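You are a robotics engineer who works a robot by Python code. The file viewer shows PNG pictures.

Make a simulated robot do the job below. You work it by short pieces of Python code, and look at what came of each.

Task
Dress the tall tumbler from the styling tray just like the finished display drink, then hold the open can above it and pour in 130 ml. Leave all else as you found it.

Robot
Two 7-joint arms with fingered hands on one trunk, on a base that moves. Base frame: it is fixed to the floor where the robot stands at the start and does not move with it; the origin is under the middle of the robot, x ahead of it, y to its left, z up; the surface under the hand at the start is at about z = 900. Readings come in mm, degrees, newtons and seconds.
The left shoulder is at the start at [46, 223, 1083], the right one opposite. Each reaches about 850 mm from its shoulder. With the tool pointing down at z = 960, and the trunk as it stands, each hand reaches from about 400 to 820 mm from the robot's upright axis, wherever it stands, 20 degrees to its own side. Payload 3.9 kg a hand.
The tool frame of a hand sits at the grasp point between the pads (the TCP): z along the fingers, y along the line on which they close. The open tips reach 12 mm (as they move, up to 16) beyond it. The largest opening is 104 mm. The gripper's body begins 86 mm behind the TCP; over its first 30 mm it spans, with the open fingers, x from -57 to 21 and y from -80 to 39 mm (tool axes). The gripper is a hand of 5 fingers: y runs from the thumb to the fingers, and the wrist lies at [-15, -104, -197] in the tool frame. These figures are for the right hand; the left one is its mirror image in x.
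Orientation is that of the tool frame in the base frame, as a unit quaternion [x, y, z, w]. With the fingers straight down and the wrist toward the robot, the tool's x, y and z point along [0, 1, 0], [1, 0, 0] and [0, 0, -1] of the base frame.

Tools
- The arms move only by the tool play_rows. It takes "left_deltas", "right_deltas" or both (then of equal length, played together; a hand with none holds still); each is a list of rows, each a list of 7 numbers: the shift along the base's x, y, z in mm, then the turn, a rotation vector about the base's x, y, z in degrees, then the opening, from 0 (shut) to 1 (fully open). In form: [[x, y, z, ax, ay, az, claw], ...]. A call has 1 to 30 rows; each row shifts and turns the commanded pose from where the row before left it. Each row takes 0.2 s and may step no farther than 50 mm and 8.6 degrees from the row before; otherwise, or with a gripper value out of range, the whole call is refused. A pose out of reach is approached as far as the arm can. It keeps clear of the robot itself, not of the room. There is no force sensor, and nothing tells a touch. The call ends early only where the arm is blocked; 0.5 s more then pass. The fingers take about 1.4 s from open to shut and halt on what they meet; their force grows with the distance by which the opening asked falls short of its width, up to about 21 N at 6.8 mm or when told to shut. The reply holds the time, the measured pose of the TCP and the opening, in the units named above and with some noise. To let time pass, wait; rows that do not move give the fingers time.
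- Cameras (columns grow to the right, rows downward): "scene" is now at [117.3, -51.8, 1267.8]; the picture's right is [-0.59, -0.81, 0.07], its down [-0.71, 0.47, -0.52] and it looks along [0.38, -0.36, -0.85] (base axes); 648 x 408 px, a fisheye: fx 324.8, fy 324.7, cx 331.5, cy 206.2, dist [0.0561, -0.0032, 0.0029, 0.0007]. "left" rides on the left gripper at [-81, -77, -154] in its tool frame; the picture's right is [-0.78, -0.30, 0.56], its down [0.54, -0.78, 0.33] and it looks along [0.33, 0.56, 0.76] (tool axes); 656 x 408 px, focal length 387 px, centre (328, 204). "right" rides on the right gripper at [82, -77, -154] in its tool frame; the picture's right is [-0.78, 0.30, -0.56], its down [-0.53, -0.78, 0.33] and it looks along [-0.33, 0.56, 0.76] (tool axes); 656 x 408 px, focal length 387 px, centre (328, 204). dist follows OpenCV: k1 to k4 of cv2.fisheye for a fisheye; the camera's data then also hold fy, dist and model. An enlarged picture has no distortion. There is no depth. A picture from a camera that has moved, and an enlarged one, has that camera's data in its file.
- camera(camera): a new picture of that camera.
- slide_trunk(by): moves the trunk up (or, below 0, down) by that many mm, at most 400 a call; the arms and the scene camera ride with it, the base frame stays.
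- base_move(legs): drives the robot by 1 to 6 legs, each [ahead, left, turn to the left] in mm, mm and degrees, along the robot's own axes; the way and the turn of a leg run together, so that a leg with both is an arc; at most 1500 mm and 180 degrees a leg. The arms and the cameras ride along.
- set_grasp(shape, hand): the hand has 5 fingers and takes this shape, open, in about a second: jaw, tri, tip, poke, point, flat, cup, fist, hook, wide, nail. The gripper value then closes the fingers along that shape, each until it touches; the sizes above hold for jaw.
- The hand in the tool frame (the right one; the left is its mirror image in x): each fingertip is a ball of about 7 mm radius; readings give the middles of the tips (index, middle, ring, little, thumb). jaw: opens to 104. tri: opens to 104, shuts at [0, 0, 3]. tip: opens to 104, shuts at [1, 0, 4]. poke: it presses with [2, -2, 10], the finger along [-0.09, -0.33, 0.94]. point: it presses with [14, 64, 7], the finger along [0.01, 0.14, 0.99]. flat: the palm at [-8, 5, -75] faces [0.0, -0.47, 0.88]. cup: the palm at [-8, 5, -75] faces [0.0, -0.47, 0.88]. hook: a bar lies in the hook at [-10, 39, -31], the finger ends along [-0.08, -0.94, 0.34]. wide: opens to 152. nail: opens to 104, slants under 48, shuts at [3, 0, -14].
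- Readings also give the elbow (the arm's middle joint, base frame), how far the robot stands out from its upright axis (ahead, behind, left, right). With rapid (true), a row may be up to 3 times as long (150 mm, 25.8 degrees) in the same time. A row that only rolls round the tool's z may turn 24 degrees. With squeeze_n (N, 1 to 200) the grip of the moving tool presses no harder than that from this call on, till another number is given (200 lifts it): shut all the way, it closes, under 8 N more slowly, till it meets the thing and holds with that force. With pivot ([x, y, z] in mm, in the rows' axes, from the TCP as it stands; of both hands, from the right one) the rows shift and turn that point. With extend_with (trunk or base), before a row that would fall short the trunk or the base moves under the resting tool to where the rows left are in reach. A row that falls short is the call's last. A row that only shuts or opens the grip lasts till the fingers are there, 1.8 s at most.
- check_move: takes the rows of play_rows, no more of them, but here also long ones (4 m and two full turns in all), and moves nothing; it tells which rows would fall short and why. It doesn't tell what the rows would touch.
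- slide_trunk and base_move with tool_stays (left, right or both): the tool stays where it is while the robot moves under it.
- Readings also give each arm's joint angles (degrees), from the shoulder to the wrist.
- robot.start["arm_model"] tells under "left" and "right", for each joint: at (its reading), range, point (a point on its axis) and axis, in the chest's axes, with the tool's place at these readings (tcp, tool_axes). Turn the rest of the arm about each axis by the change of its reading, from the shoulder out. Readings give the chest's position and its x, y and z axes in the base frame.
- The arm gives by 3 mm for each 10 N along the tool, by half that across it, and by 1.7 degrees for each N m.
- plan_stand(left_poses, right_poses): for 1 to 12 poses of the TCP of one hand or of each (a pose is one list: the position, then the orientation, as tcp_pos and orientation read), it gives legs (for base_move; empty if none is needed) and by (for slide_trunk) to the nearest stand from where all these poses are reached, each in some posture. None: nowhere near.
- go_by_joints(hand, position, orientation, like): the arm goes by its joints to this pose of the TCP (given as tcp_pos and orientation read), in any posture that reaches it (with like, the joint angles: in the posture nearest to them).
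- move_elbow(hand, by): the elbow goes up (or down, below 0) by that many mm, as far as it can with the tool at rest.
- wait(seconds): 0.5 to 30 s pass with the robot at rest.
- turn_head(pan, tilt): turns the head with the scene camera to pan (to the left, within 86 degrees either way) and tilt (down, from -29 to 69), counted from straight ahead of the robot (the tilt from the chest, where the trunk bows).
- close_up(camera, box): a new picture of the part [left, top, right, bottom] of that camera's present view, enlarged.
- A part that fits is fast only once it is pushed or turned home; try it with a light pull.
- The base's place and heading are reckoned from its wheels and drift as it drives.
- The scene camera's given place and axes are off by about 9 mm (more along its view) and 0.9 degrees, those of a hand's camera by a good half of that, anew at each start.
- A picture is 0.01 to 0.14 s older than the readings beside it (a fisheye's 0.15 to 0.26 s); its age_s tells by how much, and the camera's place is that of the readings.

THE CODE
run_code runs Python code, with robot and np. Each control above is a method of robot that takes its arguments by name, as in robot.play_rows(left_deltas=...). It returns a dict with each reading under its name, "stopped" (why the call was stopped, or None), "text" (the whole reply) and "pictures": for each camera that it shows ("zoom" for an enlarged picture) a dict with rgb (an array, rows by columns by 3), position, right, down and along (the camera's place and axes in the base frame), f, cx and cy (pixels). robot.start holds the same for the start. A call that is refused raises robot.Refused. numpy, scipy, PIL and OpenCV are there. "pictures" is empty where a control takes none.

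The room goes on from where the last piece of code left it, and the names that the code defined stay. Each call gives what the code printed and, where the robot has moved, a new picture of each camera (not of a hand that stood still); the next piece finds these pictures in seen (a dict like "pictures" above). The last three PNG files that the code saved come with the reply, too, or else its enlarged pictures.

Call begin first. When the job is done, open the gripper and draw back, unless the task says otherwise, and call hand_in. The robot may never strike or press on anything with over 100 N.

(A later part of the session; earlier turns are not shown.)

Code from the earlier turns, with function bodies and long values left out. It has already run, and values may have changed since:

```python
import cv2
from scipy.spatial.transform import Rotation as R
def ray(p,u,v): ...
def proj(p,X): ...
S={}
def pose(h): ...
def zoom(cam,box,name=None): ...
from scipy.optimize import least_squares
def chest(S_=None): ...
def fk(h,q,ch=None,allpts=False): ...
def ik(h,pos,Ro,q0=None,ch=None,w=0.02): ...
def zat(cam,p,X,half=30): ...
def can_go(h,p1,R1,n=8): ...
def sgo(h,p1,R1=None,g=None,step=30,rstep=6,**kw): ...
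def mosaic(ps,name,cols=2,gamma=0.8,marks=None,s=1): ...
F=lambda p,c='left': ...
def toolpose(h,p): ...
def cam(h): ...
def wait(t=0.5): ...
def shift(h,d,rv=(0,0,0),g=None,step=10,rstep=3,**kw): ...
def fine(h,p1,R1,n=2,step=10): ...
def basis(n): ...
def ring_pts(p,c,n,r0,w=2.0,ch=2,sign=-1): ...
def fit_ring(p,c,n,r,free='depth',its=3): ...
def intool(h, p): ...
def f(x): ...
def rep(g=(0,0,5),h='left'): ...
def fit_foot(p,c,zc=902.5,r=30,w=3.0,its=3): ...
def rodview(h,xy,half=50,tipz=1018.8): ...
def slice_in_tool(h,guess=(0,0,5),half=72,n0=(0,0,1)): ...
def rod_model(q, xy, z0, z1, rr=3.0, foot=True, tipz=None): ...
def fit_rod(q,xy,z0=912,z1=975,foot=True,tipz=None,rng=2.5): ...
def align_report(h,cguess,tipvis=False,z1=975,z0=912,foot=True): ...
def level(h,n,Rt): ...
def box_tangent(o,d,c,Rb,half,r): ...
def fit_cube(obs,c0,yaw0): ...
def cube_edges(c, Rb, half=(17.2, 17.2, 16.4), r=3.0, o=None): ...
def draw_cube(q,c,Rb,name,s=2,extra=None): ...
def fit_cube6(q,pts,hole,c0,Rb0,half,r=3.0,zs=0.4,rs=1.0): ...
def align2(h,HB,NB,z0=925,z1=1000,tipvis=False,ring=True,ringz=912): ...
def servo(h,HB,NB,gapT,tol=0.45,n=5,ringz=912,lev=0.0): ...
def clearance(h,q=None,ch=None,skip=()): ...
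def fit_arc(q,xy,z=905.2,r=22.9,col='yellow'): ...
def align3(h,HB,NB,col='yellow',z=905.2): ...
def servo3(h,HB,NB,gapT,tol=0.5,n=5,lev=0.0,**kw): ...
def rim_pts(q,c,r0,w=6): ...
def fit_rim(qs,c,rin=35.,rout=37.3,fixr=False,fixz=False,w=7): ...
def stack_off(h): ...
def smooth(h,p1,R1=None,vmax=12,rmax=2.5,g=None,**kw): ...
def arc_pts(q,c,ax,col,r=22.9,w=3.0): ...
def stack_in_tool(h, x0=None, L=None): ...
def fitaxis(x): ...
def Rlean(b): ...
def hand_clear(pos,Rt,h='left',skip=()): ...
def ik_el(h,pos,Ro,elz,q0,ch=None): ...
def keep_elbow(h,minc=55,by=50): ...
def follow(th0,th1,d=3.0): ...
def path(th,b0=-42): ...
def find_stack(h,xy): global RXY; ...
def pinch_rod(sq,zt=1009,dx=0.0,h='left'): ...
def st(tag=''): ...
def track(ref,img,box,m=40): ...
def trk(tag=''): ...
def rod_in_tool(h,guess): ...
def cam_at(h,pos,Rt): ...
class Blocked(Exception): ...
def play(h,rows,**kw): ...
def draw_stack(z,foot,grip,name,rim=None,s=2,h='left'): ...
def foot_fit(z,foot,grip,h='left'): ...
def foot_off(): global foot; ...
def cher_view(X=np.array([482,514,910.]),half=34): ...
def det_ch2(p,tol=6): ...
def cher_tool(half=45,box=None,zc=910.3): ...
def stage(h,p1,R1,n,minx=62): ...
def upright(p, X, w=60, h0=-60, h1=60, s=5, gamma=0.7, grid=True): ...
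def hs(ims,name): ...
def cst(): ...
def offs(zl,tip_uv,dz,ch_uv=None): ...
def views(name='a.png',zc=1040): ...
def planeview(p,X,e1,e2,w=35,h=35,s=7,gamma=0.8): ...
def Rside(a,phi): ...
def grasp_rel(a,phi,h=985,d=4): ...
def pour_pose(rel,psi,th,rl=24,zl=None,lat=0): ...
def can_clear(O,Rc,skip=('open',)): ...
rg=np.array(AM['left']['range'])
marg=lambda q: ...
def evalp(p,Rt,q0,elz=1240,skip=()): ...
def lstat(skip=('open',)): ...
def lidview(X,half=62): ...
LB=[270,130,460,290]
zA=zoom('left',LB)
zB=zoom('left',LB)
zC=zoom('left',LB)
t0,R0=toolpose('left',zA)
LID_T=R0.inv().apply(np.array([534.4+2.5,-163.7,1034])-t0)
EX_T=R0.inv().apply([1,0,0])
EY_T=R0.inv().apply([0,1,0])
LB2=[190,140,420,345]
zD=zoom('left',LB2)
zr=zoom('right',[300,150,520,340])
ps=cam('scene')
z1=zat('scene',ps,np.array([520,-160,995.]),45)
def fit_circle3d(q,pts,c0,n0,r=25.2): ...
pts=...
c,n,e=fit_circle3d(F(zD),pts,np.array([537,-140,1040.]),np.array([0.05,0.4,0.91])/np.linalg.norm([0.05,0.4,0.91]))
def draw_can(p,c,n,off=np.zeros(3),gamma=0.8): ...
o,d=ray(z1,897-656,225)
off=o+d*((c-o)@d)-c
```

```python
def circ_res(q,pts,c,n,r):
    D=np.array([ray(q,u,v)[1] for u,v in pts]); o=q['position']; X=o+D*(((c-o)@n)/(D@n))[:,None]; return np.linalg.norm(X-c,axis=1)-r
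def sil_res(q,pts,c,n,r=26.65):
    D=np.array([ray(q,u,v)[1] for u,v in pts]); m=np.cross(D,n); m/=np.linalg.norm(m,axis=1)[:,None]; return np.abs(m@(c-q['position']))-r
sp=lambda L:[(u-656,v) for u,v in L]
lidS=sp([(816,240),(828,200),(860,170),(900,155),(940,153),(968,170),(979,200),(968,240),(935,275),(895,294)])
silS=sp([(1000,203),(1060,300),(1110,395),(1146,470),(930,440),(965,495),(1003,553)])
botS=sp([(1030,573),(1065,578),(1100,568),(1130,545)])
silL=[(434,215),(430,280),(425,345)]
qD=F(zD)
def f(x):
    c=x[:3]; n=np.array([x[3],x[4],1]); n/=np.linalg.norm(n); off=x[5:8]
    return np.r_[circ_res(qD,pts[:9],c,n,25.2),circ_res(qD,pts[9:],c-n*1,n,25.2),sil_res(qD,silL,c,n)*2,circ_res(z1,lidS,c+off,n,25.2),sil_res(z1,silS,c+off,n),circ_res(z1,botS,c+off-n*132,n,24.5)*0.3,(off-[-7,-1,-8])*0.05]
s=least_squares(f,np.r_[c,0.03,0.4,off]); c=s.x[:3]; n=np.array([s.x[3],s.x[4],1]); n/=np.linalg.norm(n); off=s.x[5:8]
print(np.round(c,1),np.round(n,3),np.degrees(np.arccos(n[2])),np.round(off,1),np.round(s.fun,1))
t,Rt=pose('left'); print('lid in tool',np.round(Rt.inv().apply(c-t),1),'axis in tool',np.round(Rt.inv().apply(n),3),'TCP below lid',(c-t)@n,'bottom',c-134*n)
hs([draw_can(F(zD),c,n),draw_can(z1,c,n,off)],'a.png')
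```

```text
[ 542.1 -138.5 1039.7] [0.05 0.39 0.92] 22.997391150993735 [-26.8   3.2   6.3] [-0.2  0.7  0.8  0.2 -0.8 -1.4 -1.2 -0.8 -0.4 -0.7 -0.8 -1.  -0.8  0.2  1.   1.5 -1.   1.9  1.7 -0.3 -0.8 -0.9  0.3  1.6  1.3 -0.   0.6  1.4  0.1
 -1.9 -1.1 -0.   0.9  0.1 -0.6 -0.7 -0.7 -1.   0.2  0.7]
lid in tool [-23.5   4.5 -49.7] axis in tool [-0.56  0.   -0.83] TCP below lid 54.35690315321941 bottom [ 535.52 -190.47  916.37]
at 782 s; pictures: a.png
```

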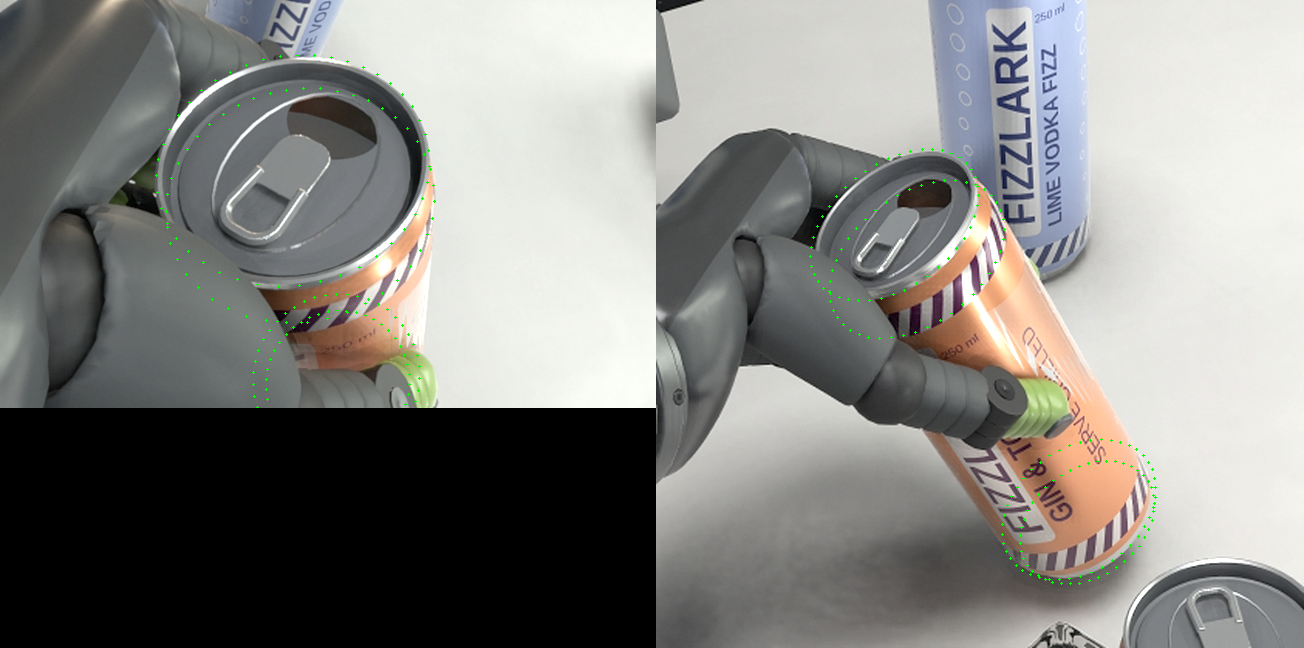

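```python
t,Rt=pose('left'); LID_T=Rt.inv().apply(c-t); AX_T=Rt.inv().apply(n)
ax=np.cross(n,[0,0,1]); Rr=R.from_rotvec(ax/np.linalg.norm(ax)*np.arccos(n[2]))
R1=Rr*Rt; p1=np.array([534.4,-163.7,1043])-R1.apply(LID_T); print(p1)
smooth('left',p1,R1,vmax=6,rmax=3.0); lstat(); print(S['left_fingertips'])
zE=zoom('left',LB2); ps=cam('scene'); z1=zat('scene',ps,np.array([520,-160,995.]),45)
mosaic([zD,zE,z1],'a.png',2)
```

```text
[ 528.98 -171.57  988.64]
tcp [528.4, -174.2, 987.5] J [97.2, 2.4, -118.0, 78.3, 54.5, -27.7, 112.3] elb [329.5, 218.9, 1269.2] (93, 'short') ((72, 'table'), (72, 'orange1')) w 38.5
[[-6.0, 22.6, 2.7], [11.0, 27.1, 3.9], [28.2, 26.2, 0.3], [43.9, 32.1, -11.7], [0.4, -27.3, 2.4]]
at 785 s; pictures: scene, left, a.png
```

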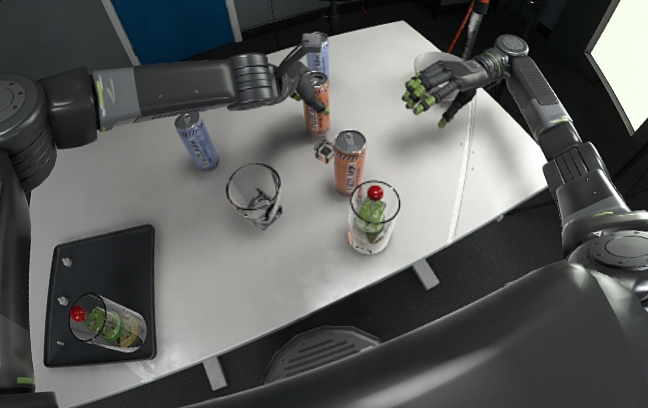

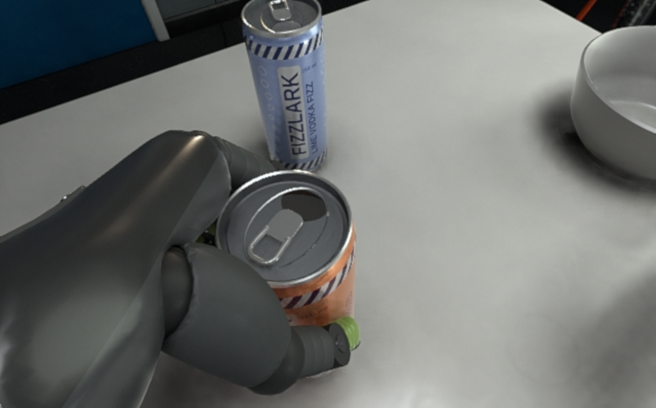

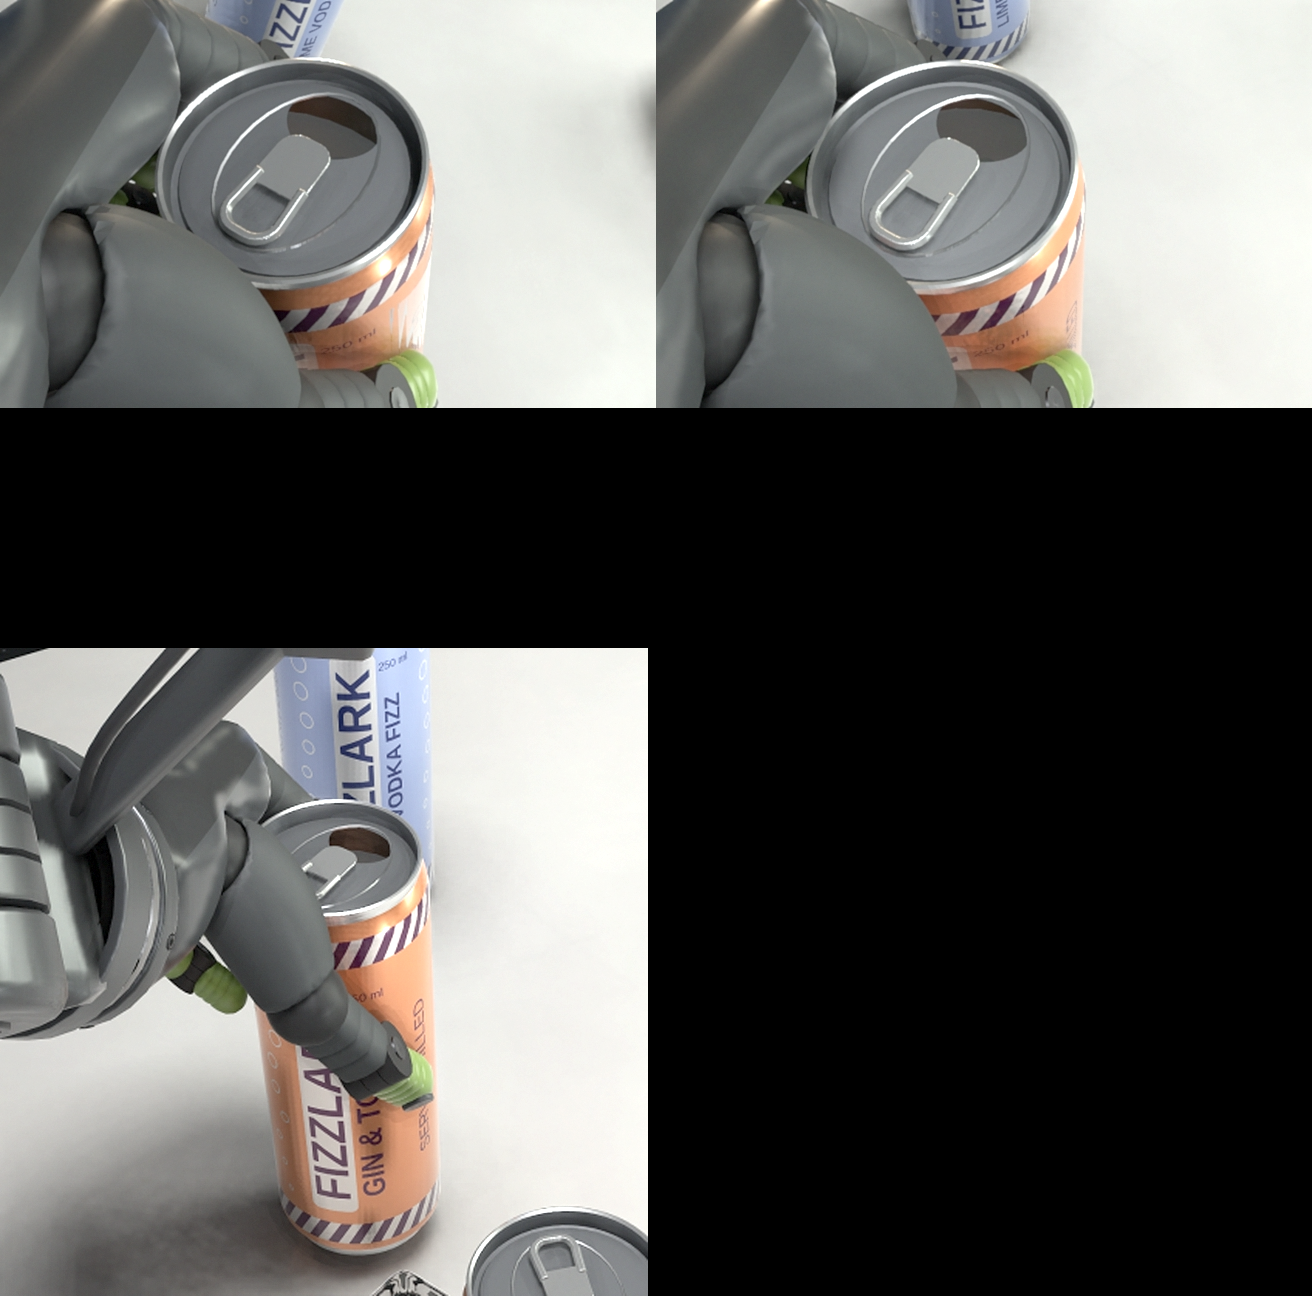

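```python
def track(a,b,box=(215,95,385,250)):
    g=lambda p:cv2.GaussianBlur(cv2.cvtColor(p['rgb'],cv2.COLOR_RGB2GRAY).astype(np.float32),(0,0),1.2)
    e=lambda p:np.hypot(cv2.Sobel(g(p),cv2.CV_32F,1,0),cv2.Sobel(g(p),cv2.CV_32F,0,1))**0.5
    l,t_,r_,b_=box; m=cv2.matchTemplate(e(b),e(a)[t_:b_,l:r_],cv2.TM_CCOEFF_NORMED); _,mx,_,loc=cv2.minMaxLoc(m); x,y=loc
    sub=lambda f0,f1,f2:0.5*(f0-f2)/(f0-2*f1+f2)
    return round(x+sub(*m[y,x-1:x+2])-l,1),round(y+sub(*m[y-1:y+2,x])-t_,1),round(mx,2)
print(track(zD,zE))
for k in range(5):
    wait(3); z=zoom('left',LB2); print(S['t'],track(zD,z),S['left_grip_width'])
ps=cam('scene'); z1=zat('scene',ps,np.array([520,-160,995.]),45)
mosaic([zE,z,z1],'a.png',2)
```

```text
(np.float32(-6.1), np.float32(3.1), 0.85)
788.3 (np.float32(-8.6), np.float32(3.4), 0.82) 37.9
791.3 (np.float32(-8.9), np.float32(3.9), 0.82) 37.5
794.3 (np.float32(-15.0), np.float32(3.2), 0.75) 37.3
797.3 (np.float32(-16.9), np.float32(6.2), 0.77) 37.3
800.3 (np.float32(-17.0), np.float32(6.2), 0.76) 37.4
at 800 s; pictures: scene, a.png
```

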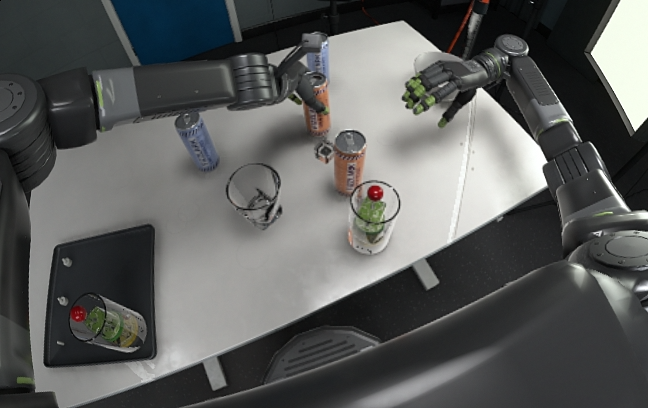

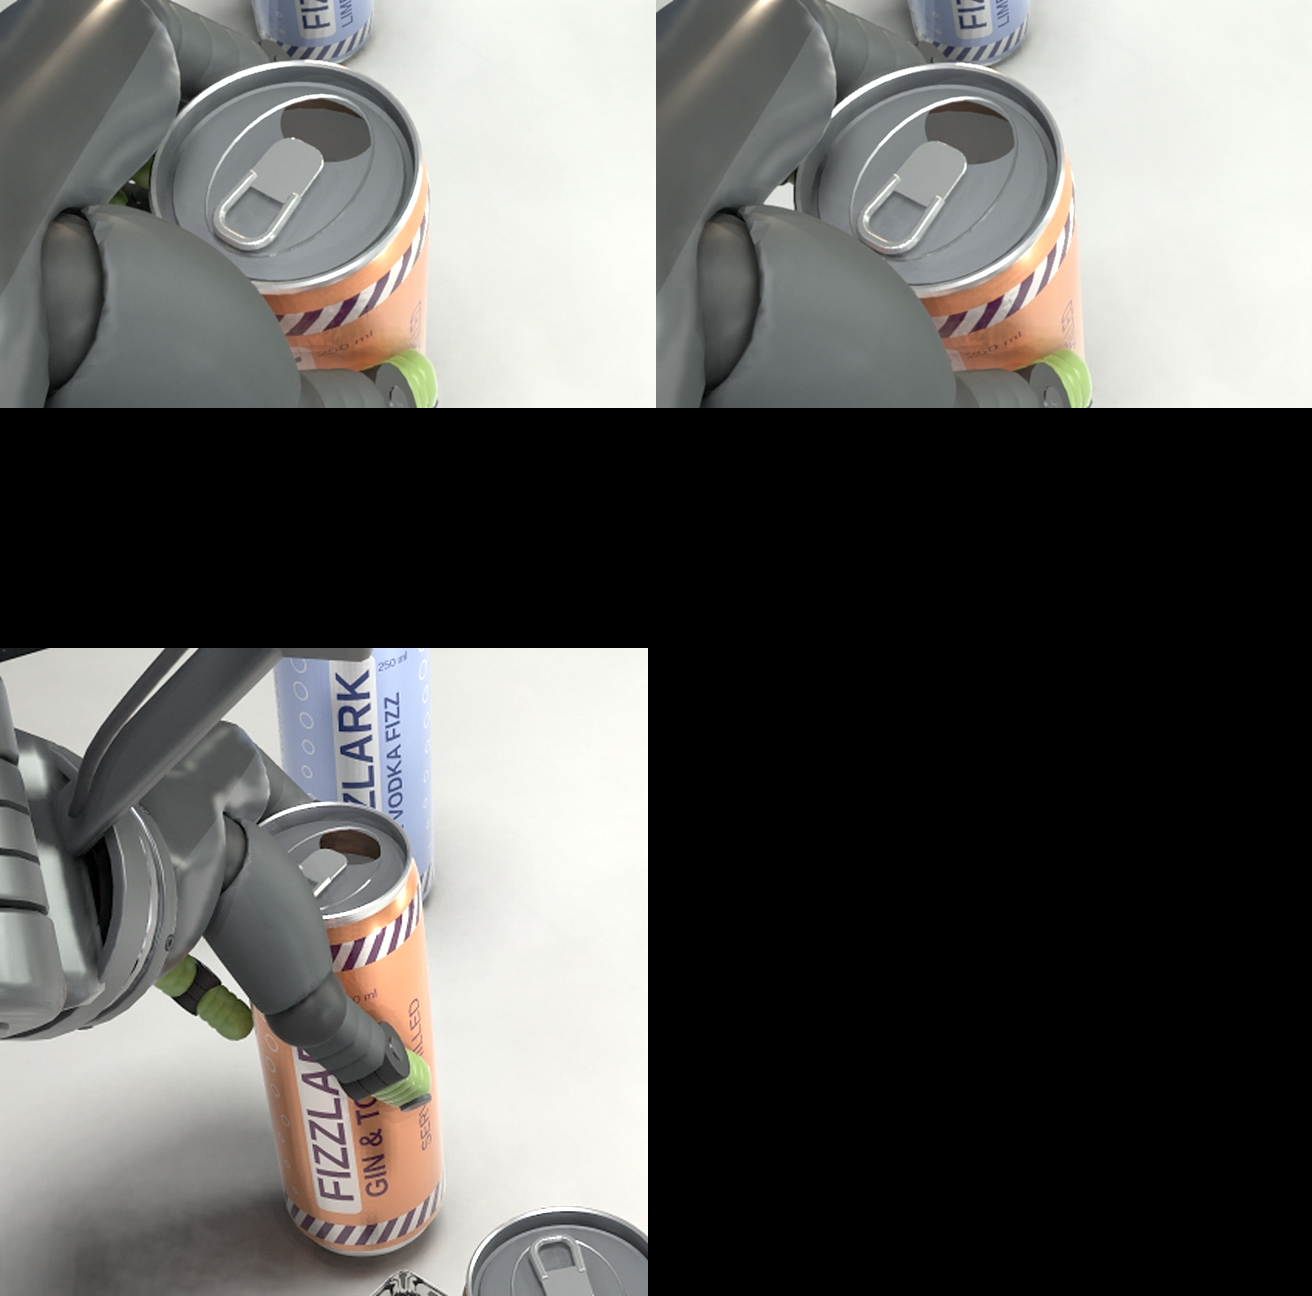

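```python
def scan(a,phi,h,d,psis,ths=(10,30,55,80),base=(0,0,0),q00=None,verbose=True):
    pg,Rg,rp,rR=grasp_rel(a,phi,h,d); c0,C0=chest(); ch=(c0+np.array(base,float),C0); out=[]
    for psi in psis:
        best=None
        for q0 in ([90,5,-95,115,70,-90,110],[90,10,-95,110,90,-70,40]):
            q=np.array(q0,float); L=[]
            for th in ths:
                p,Rt,O,Rc=pour_pose((rp,rR),psi,th,zl=1110 if th<20 else None,rl=70 if th<20 else 24)
                q,e1,e2=ik('left',p,Rt,q,ch); _,_,pts=fk('left',q,ch,allpts=True); L.append((th,round(e1+e2*4),round(marg(q)),np.round(q),np.round(pts[5]),np.round(pts[3])))
            sc=min(l[2]-l[1] for l in L)
            if best is None or sc>best[0]: best=(sc,L)
        print('a',a,'phi',phi,'psi',psi,'score',best[0])
        if verbose and best[0]>0:
            for l in best[1]: print('    ',*l)
scan(-97,59,980,3,(-30,-50,-70,-90,-110))
scan(-125,59,980,3,(-30,-50,-70,-90))
scan(-145,59,980,3,(-30,-50,-70,-90))
scan(-95,12,995,15,(-30,-50,-70,-90))
```

```text
a -97 phi 59 psi -30 score -9
a -97 phi 59 psi -50 score 0
a -97 phi 59 psi -70 score 0
a -97 phi 59 psi -90 score 0
a -97 phi 59 psi -110 score 0
a -125 phi 59 psi -30 score 4
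     10 0 4 [ 98.  -1. -92. 140.  57. -89. 149.] [ 110.   -8. 1245.] [ 329.  198. 1281.]
     30 0 22 [ 94.   2. -95. 122.  74. -77. 130.] [ 197.  -58. 1229.] [ 332.  211. 1259.]
     55 0 22 [ 96.  -1. -95. 105. 105. -78. 112.] [ 269. -100. 1236.] [ 330.  195. 1270.]
     80 0 15 [ 92.  -8. -96.  83. 125. -94. 100.] [ 341. -142. 1214.] [ 326.  159. 1244.]
a -125 phi 59 psi -50 score 4
     10 0 4 [ 90.  17. -88. 140.  58. -74. 113.] [ 173.   36. 1245.] [ 323.  299. 1237.]
     30 0 25 [ 92.   8. -94. 119.  79. -72. 101.] [ 238.  -41. 1229.] [ 331.  246. 1249.]
     55 0 21 [ 97.  -2. -96. 100. 107. -82.  88.] [ 291. -105. 1236.] [ 329.  194. 1273.]
     80 0 10 [  96.  -13. -101.   76.  125. -101.   79.] [ 345. -169. 1214.] [ 318.  128. 1264.]
a -125 phi 59 psi -70 score 4
     10 0 12 [ 84.  26. -83. 132.  74. -63.  73.] [ 248.   55. 1245.] [ 305.  351. 1207.]
     30 0 31 [ 90.  10. -92. 113.  87. -71.  70.] [ 283.  -39. 1229.] [ 330.  260. 1237.]
     55 0 19 [ 98.  -4. -98.  94. 108. -86.  64.] [ 311. -117. 1236.] [ 327.  182. 1279.]
     80 0 4 [  99.  -19. -104.   71.  121. -107.   58.] [ 340. -196. 1214.] [ 305.   98. 1279.]
a -125 phi 59 psi -90 score 0
a -145 phi 59 psi -30 score 4
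     10 0 4 [ 88.  11. -88. 140.  55. -76. 119.] [ 156.   16. 1240.] [ 329.  265. 1224.]
     30 0 24 [ 84.  10. -90. 120.  76. -69. 103.] [ 241.  -32. 1214.] [ 329.  258. 1205.]
     55 0 28 [ 85.   5. -90. 104. 104. -75.  92.] [ 305.  -69. 1213.] [ 331.  233. 1211.]
     80 0 22 [ 82.  -1. -90.  85. 124. -90.  86.] [ 368. -106. 1186.] [ 328.  195. 1192.]
a -145 phi 59 psi -50 score 10
     10 0 10 [ 83.  23. -83. 134.  71. -63.  80.] [ 226.   43. 1240.] [ 312.  331. 1201.]
     30 0 31 [ 84.  12. -88. 113.  89. -68.  71.] [ 288.  -32. 1214.] [ 327.  269. 1202.]
     55 0 25 [ 88.   2. -92.  95. 111. -82.  66.] [ 336.  -89. 1213.] [ 332.  214. 1224.]
     80 0 14 [  88.   -9.  -97.   73.  128. -101.   64.] [ 383. -144. 1186.] [ 324.  151. 1222.]
a -145 phi 59 psi -70 score 5
     10 0 23 [ 79.  25. -78. 121.  92. -64.  40.] [ 300.   44. 1240.] [ 305.  341. 1181.]
     30 0 32 [ 84.   9. -88. 102. 100. -73.  42.] [ 333.  -47. 1214.] [ 329.  255. 1203.]
     55 0 20 [ 91.  -3. -95.  85. 115. -89.  43.] [ 358. -117. 1213.] [ 330.  183. 1241.]
     80 0 5 [  92.  -18. -103.   62.  127. -110.   42.] [ 383. -186. 1186.] [ 310.  103. 1242.]
a -145 phi 59 psi -90 score -15
a -95 phi 12 psi -30 score -165
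a -95 phi 12 psi -50 score -47
a -95 phi 12 psi -70 score -7
a -95 phi 12 psi -90 score 16
     10 0 16 [ 48.  40. -65. 128.  80. -36.  64.] [ 288.  135. 1138.] [ 205.  418. 1069.]
     30 0 20 [ 57.  27. -71. 124.  66. -57.  81.] [ 288.   65. 1158.] [ 257.  356. 1078.]
     55 0 26 [ 84.  18. -87. 118.  79. -69.  94.] [ 288.    1. 1222.] [ 321.  302. 1206.]
     80 0 24 [103.   1. -97. 103.  99. -80.  94.] [ 288.  -90. 1259.] [ 325.  207. 1305.]
at 800 s; pictures: none, as the robot has not moved
```

```python
qs=np.array(S['left_joint angles'],float)
for a in (-110,-120,-130,-140,-150):
    pg_,Rg_,_,_=grasp_rel(a,57,980,3); q,e1,e2=ik('left',pg_,Rg_,qs); _,_,pts=fk('left',q,None,allpts=True); qs=q
    print(a,round(e1),round(e2),np.round(q),round(marg(q)),np.round(pts[3]),np.round(pts[5]),clearance('left',q,skip=('open',)),hand_clear(pg_,Rg_,skip=('open',)),can_go('left',pg_+[0,0,10],Rg_)[0])
scan(-135,59,980,3,(-35,-45,-55),ths=(10,30,55,76,90))
t,Rt=pose('left'); hs([planeview(F(zoom('left',LB2)),[534,-163.7,1041],[1,0,0],[0,1,0])],'a.png')
```

```text
-110 0 0 [ 81.   7. -95.  70.  73. -34.  62.] 30 [ 327.  241. 1186.] [ 476.  -19. 1137.] (82, 'blueL') ((64, 'table'), (79, 'blueR')) True
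-120 0 0 [ 71.   4. -75.  63.  77. -45.  32.] 27 [ 315.  227. 1133.] [ 502.  -11. 1137.] (45, 'display') ((64, 'table'), (73, 'blueR')) True
-130 0 0 [ 70.   0. -70.  53.  89. -51.  11.] 23 [ 314.  206. 1133.] [ 529.   -8. 1137.] (52, 'display') ((64, 'table'), (70, 'blueR')) True
-140 0 0 [ 72.  -5. -67.  39.  98. -59.  -9.] 18 [ 315.  174. 1145.] [ 556.   -9. 1137.] (59, 'blueL') ((64, 'table'), (69, 'blueR')) True
-150 1 0 [ 79. -19. -63.   8. 106. -70. -35.] 4 [ 304.  101. 1185.] [ 580.  -14. 1138.] (73, 'blueL') ((64, 'table'), (71, 'blueR')) True
a -135 phi 59 psi -35 score 3
     10 0 3 [ 91.  10. -89. 141.  55. -79. 125.] [ 148.   17. 1242.] [ 330.  259. 1241.]
     30 0 23 [ 89.   7. -92. 121.  76. -71. 109.] [ 229.  -40. 1223.] [ 331.  245. 1230.]
     55 0 25 [ 91.   2. -93. 103. 105. -78.  96.] [ 294.  -85. 1226.] [ 332.  215. 1242.]
     76 0 19 [ 89.  -4. -94.  86. 122. -91.  89.] [ 349. -124. 1208.] [ 329.  178. 1229.]
     90 0 13 [  86.   -9.  -96.   73.  131. -102.   87.] [ 382. -147. 1183.] [ 323.  149. 1214.]
a -135 phi 59 psi -45 score 5
     10 0 5 [ 87.  18. -87. 139.  59. -71. 107.] [ 181.   35. 1242.] [ 322.  303. 1224.]
     30 0 26 [ 88.  10. -92. 118.  80. -70.  94.] [ 252.  -35. 1223.] [ 330.  257. 1227.]
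     55 0 24 [ 92.   1. -94. 100. 108. -80.  83.] [ 307.  -91. 1226.] [ 332.  210. 1246.]
     76 0 16 [ 91.  -7. -97.  81. 124. -95.  78.] [ 355. -139. 1208.] [ 327.  161. 1241.]
     90 0 8 [  89.  -14.  -99.   67.  132. -107.   76.] [ 383. -167. 1183.] [ 317.  125. 1228.]
a -135 phi 59 psi -55 score 3
     10 0 8 [ 85.  23. -84. 136.  68. -65.  87.] [ 218.   47. 1242.] [ 312.  333. 1211.]
     30 0 29 [ 88.  11. -91. 115.  86. -69.  78.] [ 275.  -35. 1223.] [ 329.  263. 1223.]
     55 0 23 [ 93.  -0. -95.  96. 110. -83.  71.] [ 320.  -99. 1226.] [ 332.  202. 1251.]
     76 0 12 [ 93. -11. -99.  77. 124. -99.  67.] [ 358. -154. 1208.] [ 322.  143. 1252.]
     90 0 3 [  91.  -18. -103.   62.  130. -112.   65.] [ 382. -187. 1183.] [ 309.  102. 1238.]
at 800 s; pictures: scene, a.png
```

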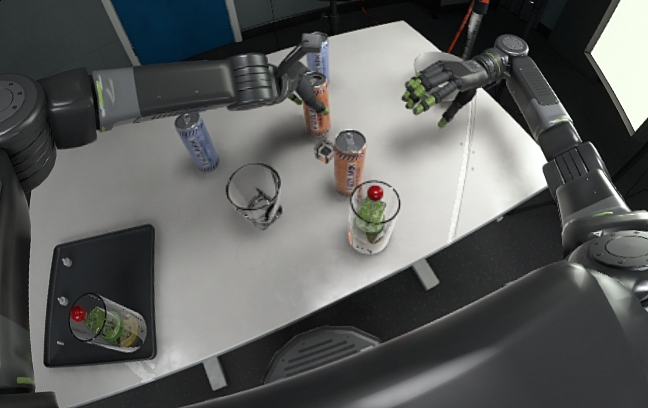

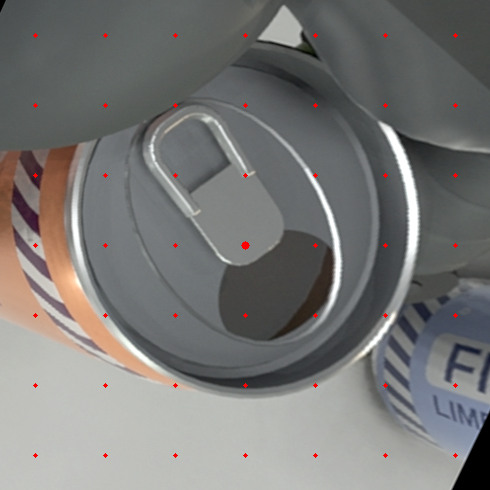

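```python
pg_,Rg_,rp,rR=grasp_rel(-97,59,980,3)
for psi in (-10,-20,-30,-40,-50,-60,-75):
    q=np.array([90,5,-95,115,70,-90,130.]); line=''
    for th in (25,35,50,65,76,85):
        p,Rt,O,Rc=pour_pose((rp,rR),psi,th,zl=1060); q,e1,e2=ik('left',p,Rt,q); _,_,pts=fk('left',q,None,allpts=True)
        j=int(np.argmin(np.minimum(q-rg[:,0],rg[:,1]-q)))+1
        line+=' | th%d m%d(J%d) e%d wr%s ez%d'%(th,marg(q),j,e1+4*e2,np.round(pts[5][:2]).astype(int).tolist(),pts[3][2])
    print(psi,line)
print(S['stands out'])
```

```text
-10  | th25 m0(J7) e14 wr[136, -157] ez1207 | th35 m2(J7) e0 wr[158, -162] ez1360 | th50 m5(J2) e0 wr[209, -171] ez1353 | th65 m7(J2) e0 wr[262, -180] ez1326 | th76 m6(J2) e0 wr[300, -187] ez1302 | th85 m6(J2) e0 wr[330, -192] ez1282
-20  | th25 m0(J7) e0 wr[130, -132] ez1334 | th35 m6(J2) e0 wr[160, -143] ez1357 | th50 m7(J2) e0 wr[209, -161] ez1352 | th65 m7(J2) e0 wr[260, -179] ez1329 | th76 m5(J2) e0 wr[296, -192] ez1309 | th85 m3(J2) e0 wr[325, -203] ez1291
-30  | th25 m9(J2) e0 wr[138, -109] ez1325 | th35 m9(J2) e0 wr[166, -125] ez1350 | th50 m9(J2) e0 wr[211, -151] ez1351 | th65 m7(J2) e0 wr[258, -178] ez1334 | th76 m4(J2) e0 wr[291, -197] ez1317 | th85 m1(J2) e0 wr[318, -212] ez1300
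-40  | th25 m14(J2) e0 wr[150, -88] ez1316 | th35 m13(J2) e0 wr[175, -108] ez1344 | th50 m11(J2) e0 wr[214, -141] ez1351 | th65 m7(J2) e0 wr[256, -176] ez1339 | th76 m3(J2) e0 wr[286, -201] ez1325 | th85 m0(J2) e0 wr[309, -221] ez1302
-50  | th25 m18(J2) e0 wr[166, -69] ez1306 | th35 m16(J2) e0 wr[186, -93] ez1337 | th50 m12(J2) e0 wr[220, -133] ez1350 | th65 m7(J2) e0 wr[254, -174] ez1344 | th76 m2(J2) e0 wr[279, -204] ez1332 | th85 m0(J2) e7 wr[299, -221] ez1305
-60  | th25 m19(J4) e0 wr[184, -53] ez1295 | th35 m20(J2) e0 wr[200, -80] ez1329 | th50 m14(J2) e0 wr[226, -125] ez1349 | th65 m7(J2) e0 wr[253, -172] ez1348 | th76 m1(J2) e0 wr[273, -206] ez1339 | th85 m0(J2) e13 wr[289, -220] ez1312
-75  | th25 m20(J4) e0 wr[217, -36] ez1275 | th35 m24(J2) e0 wr[225, -66] ez1314 | th50 m16(J2) e0 wr[238, -116] ez1344 | th65 m7(J2) e0 wr[252, -169] ez1353 | th76 m1(J2) e0 wr[262, -206] ez1347 | th85 m0(J2) e18 wr[272, -219] ez1317
[605.0, 331.0, 289.0, 598.0]
at 800 s; pictures: none, as the robot has not moved
```

```python
zW=zoom('left',LB2)
shift('left',[0,0,10],step=2.5)
for k in range(4):
    wait(4); z=zoom('left',LB2); print(S['t'],track(zW,z),S['left_grip_width'])
print(S['left_fingertips']); lstat()
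ps=cam('scene'); z1=zat('scene',ps,np.array([520,-160,985.]),45)
mosaic([zW,z,z1],'a.png',2)
```

```text
805.4 (np.float32(-1.9), np.float32(0.2), 0.97) 37.6
809.4 (np.float32(-1.4), np.float32(0.1), 0.96) 37.4
813.4 (np.float32(4.0), np.float32(-3.1), 0.95) 37.3
817.4 (np.float32(-1.0), np.float32(2.0), 0.97) 37.0
[[-4.6, 23.5, 3.7], [11.0, 27.1, 3.9], [27.2, 25.6, -0.5], [43.4, 21.2, -11.8], [1.0, -26.9, 2.7]]
tcp [528.9, -172.1, 999.0] J [98.5, 2.7, -117.7, 79.0, 56.3, -28.0, 111.3] elb [328.0, 223.0, 1272.9] (103, 'short') ((83, 'table'), (74, 'orange1')) w 37.0
at 817 s; pictures: scene, left, a.png
```

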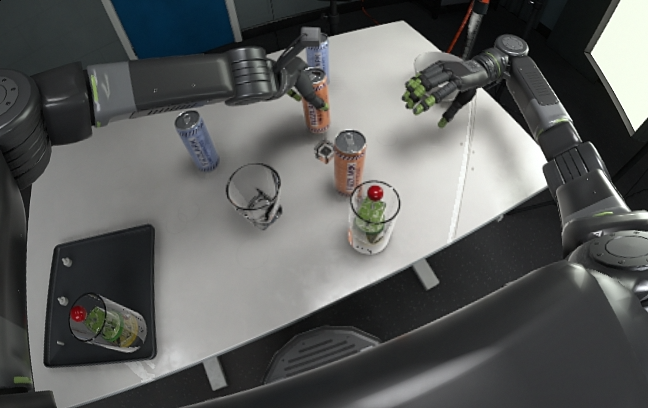

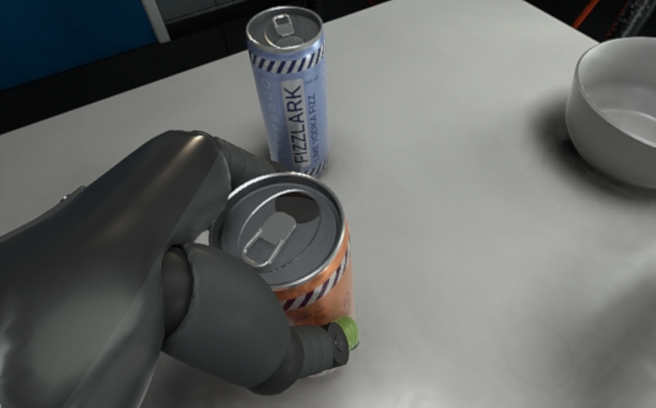

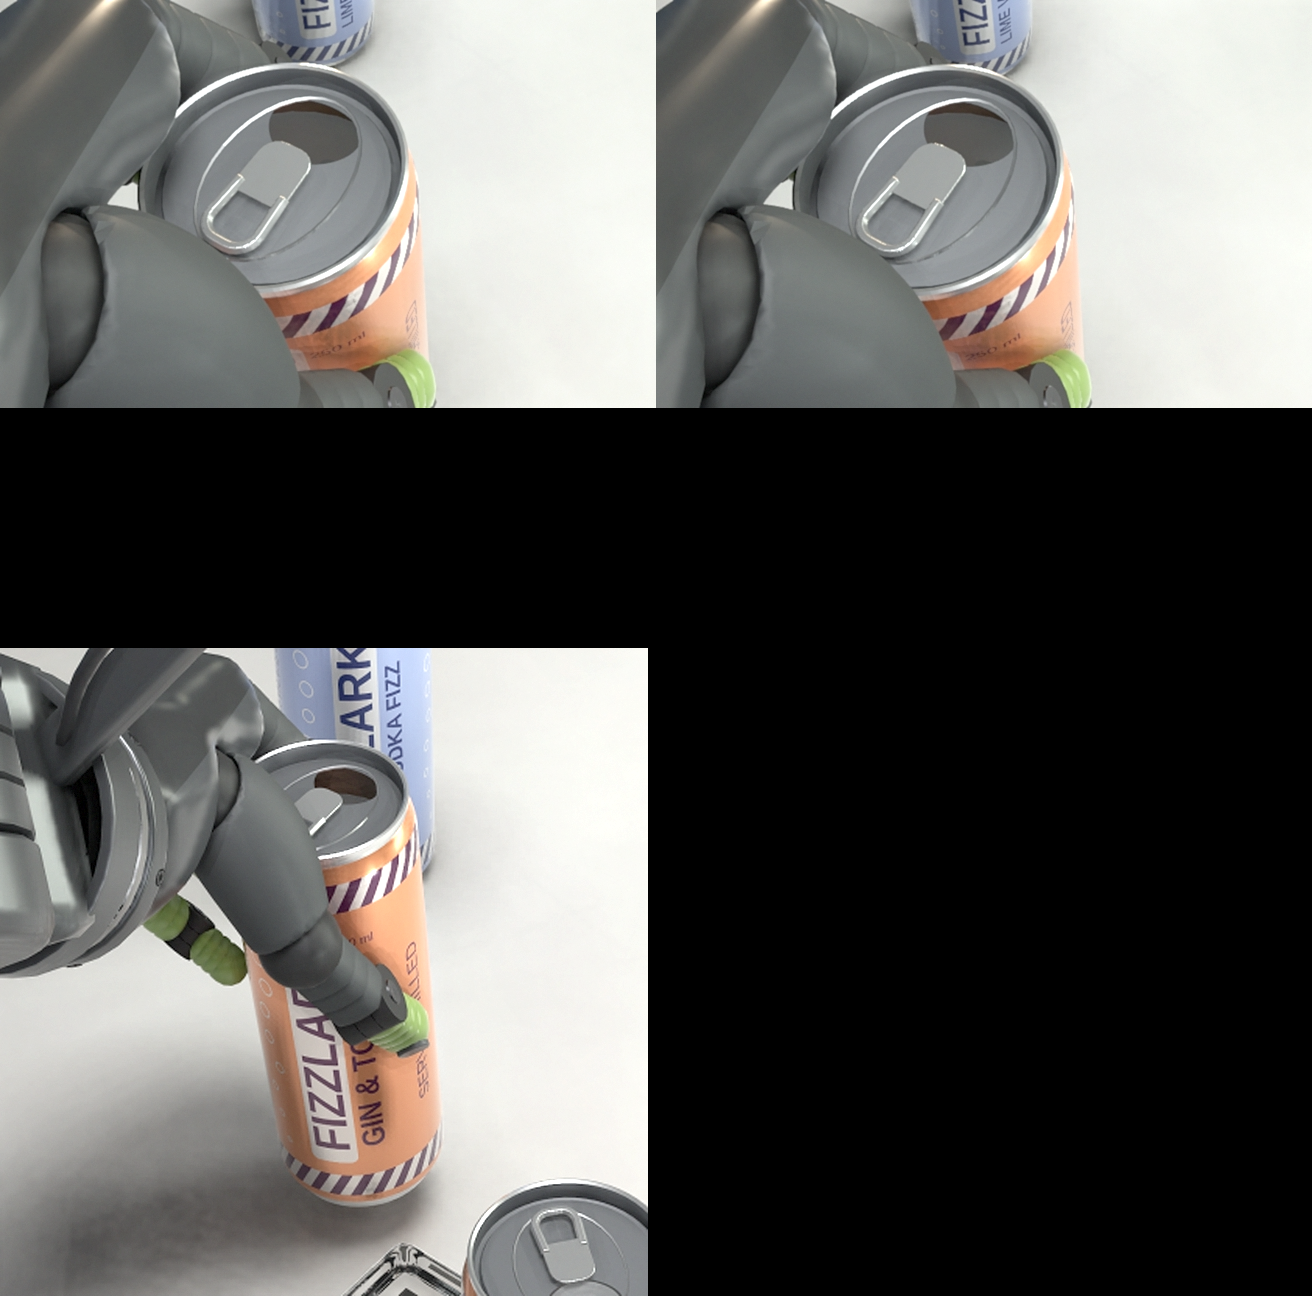

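```python
t,Rt=pose('left')
yax=Rt.apply([0,1,0]); yax[2]=0; yax/=np.linalg.norm(yax)
Rr=R.from_rotvec(yax*np.radians(2.5)); print('top goes', np.round(Rr.apply([0,0,1]),3))
shift('left',[0,2.5,-10],rv=yax*2.5,step=2.5)
SB=None
ps=cam('scene'); u,v=proj(ps,np.array([520,-160,985.])); SB=[int(u-45),int(v-45),int(u+45),int(v+45)]
zs=[zoom('scene',SB)]; zW=zoom('left',LB2)
for k in range(4):
    shift('left',[0,0,-2.5],step=1.25); z=zoom('left',LB2); zs.append(zoom('scene',SB)); print(S['left_tcp_pos'],track(zW,z),track(zs[0],zs[-1],(290,470,440,560)))
mosaic([zs[0],zs[-1]],'a.png',2)
```

```text
top goes [-0.01 -0.04  1.  ]
[530.6, -171.1, 986.8] (np.float32(-0.2), np.float32(-0.1), 0.98) (np.float32(-0.6), np.float32(12.9), 0.94)
[530.7, -169.3, 983.6] (np.float32(-0.4), np.float32(-0.1), 0.98) (np.float32(0.3), np.float32(15.9), 0.93)
[527.9, -170.9, 980.2] (np.float32(-0.7), np.float32(0.4), 0.97) (np.float32(-1.2), np.float32(22.7), 0.88)
[528.9, -170.6, 978.2] (np.float32(1.4), np.float32(-0.8), 0.97) (np.float32(0.5), np.float32(29.0), 0.84)
at 823 s; pictures: scene, left, a.png
```

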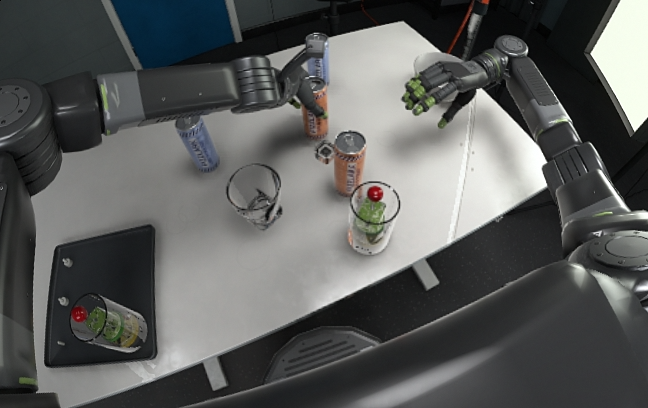

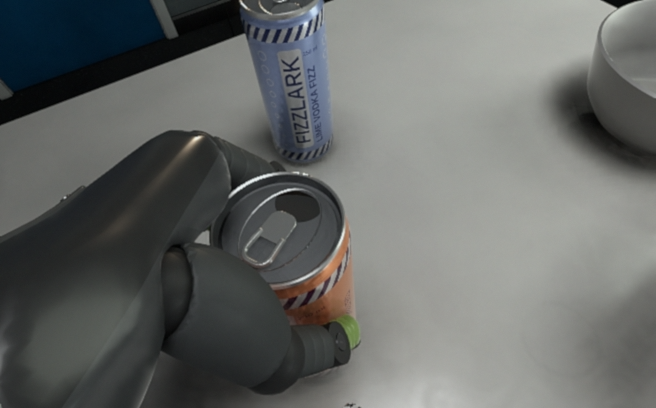

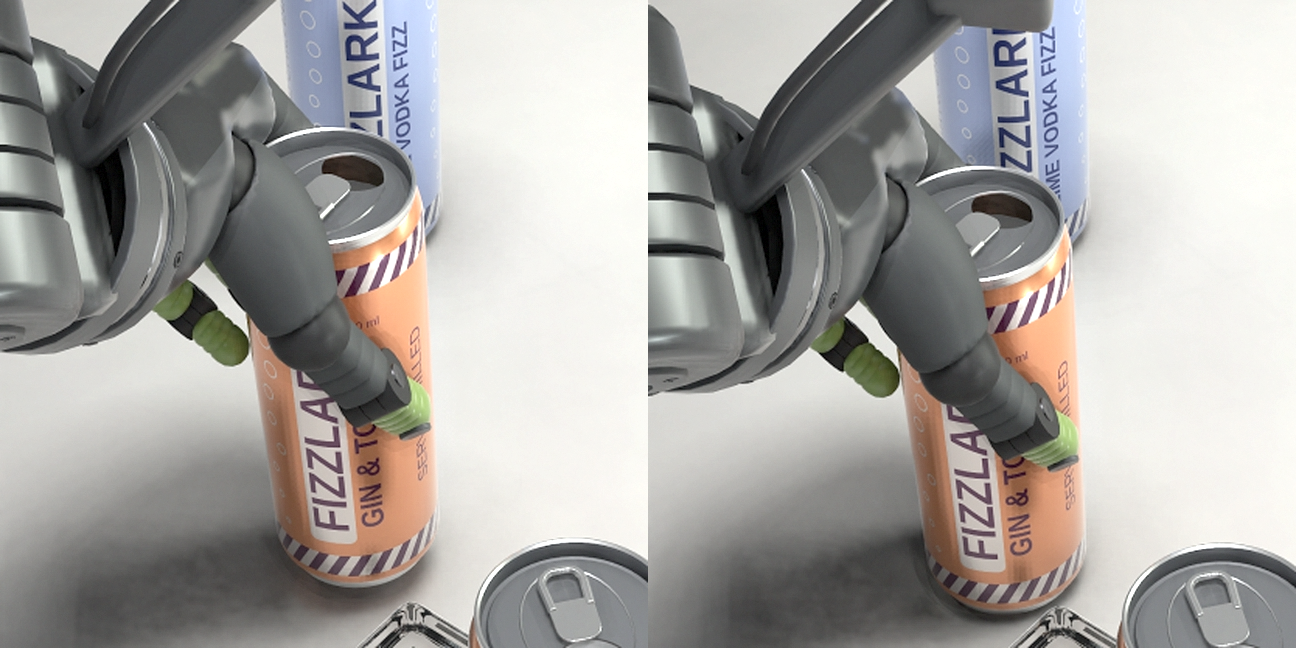

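```python
shift('left',[0,0,-1.0],step=1); z=zoom('left',LB2); print(S['left_tcp_pos'],track(zW,z))
WEDGE0=pose('left'); zWedge=z
play('left',[[0,0,0,0,0,0,0.0]]*2,squeeze_n=4); z=zoom('left',LB2); print(S['left_grip_width'],track(zW,z))
play('left',[[0,0,0,0,0,0,g] for g in (0.46,0.5,0.54,0.58,0.63,0.7,0.8,0.9)]); wait(0.7)
z=zoom('left',LB2); print(S['left_grip_width'],track(zW,z),S['left_fingertips']); z1=zoom('scene',SB)
hs([planeview(F(z),[534,-163.7,1034],[1,0,0],[0,1,0]),z1['rgb']],'a.png'); lstat()
```

```text
[528.6, -170.5, 978.0] (np.float32(1.7), np.float32(-1.1), 0.97)
38.9 (np.float32(4.1), np.float32(1.0), 0.93)
93.9 (np.float32(4.9), np.float32(10.9), 0.76) [[-6.5, 53.7, 3.3], [11.4, 54.4, 4.2], [28.2, 54.7, 0.0], [41.7, 51.0, -16.4], [-0.2, -55.1, 3.0]]
tcp [529.5, -170.5, 977.6] J [95.5, 1.9, -117.0, 77.4, 55.0, -30.3, 109.2] elb [328.6, 216.3, 1261.9] (90, 'short') ((62, 'table'), (74, 'orange1')) w 93.9
at 828 s; pictures: scene, left, a.png
```

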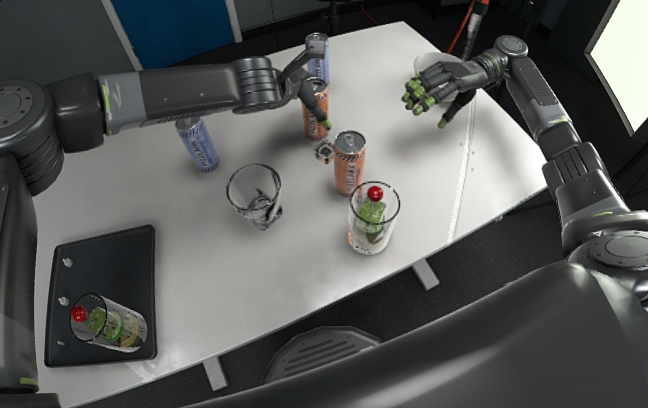

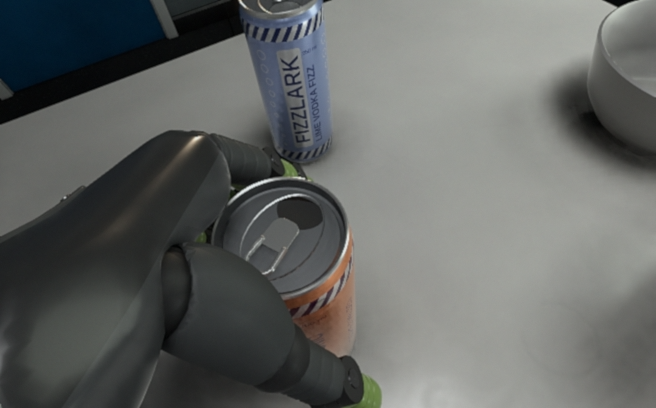

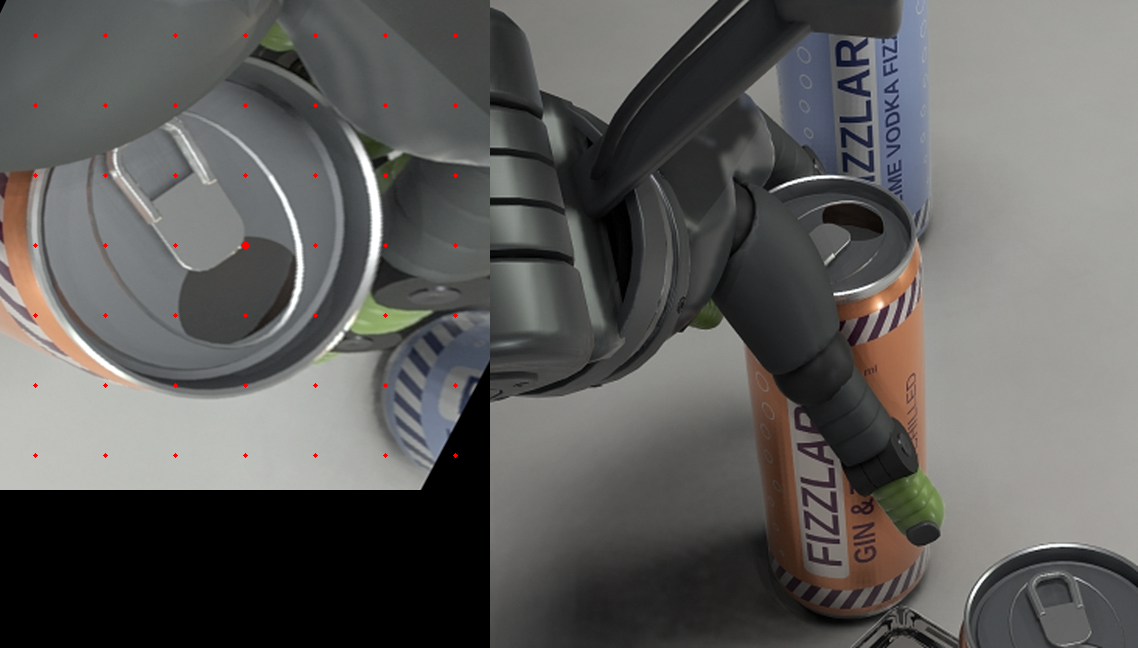

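```python
t,Rt=pose('left'); zt=Rt.apply([0,0,1]); print('a',np.degrees(np.arctan2(zt[1],zt[0])),'phi',np.degrees(np.arcsin(-zt[2])))
CAN=np.array([528.3,-160.5,1034.]); OM=-55
play('left',[[0,0,0,0,0,0,1.0]],squeeze_n=14)
shift('left',[1.5,12,2],step=3)
for a in (-108,-119):
    p_,R_,_,_=grasp_rel(a,58,980,-3); sgo('left',p_,R_,step=4,rstep=2.5); lstat()
z=zoom('left',LB2); z1=zoom('scene',SB)
hs([planeview(F(z),CAN,[1,0,0],[0,1,0]),z1['rgb']],'a.png')
```

```text
a -96.47642078531041 phi 58.4587870017719
tcp [528.5, -157.0, 981.2] J [93.8, 5.8, -114.4, 74.6, 75.7, -23.0, 77.8] elb [329.2, 237.5, 1253.5] (90, 'blueL') ((66, 'table'), (84, 'orange1')) w 98.7
tcp [529.1, -157.9, 979.2] J [87.5, 6.4, -104.8, 66.7, 99.4, -28.0, 38.1] elb [329.8, 242.3, 1216.7] (77, 'blueL') ((64, 'table'), (75, 'blueL')) w 98.7
at 833 s; pictures: scene, left, a.png
```

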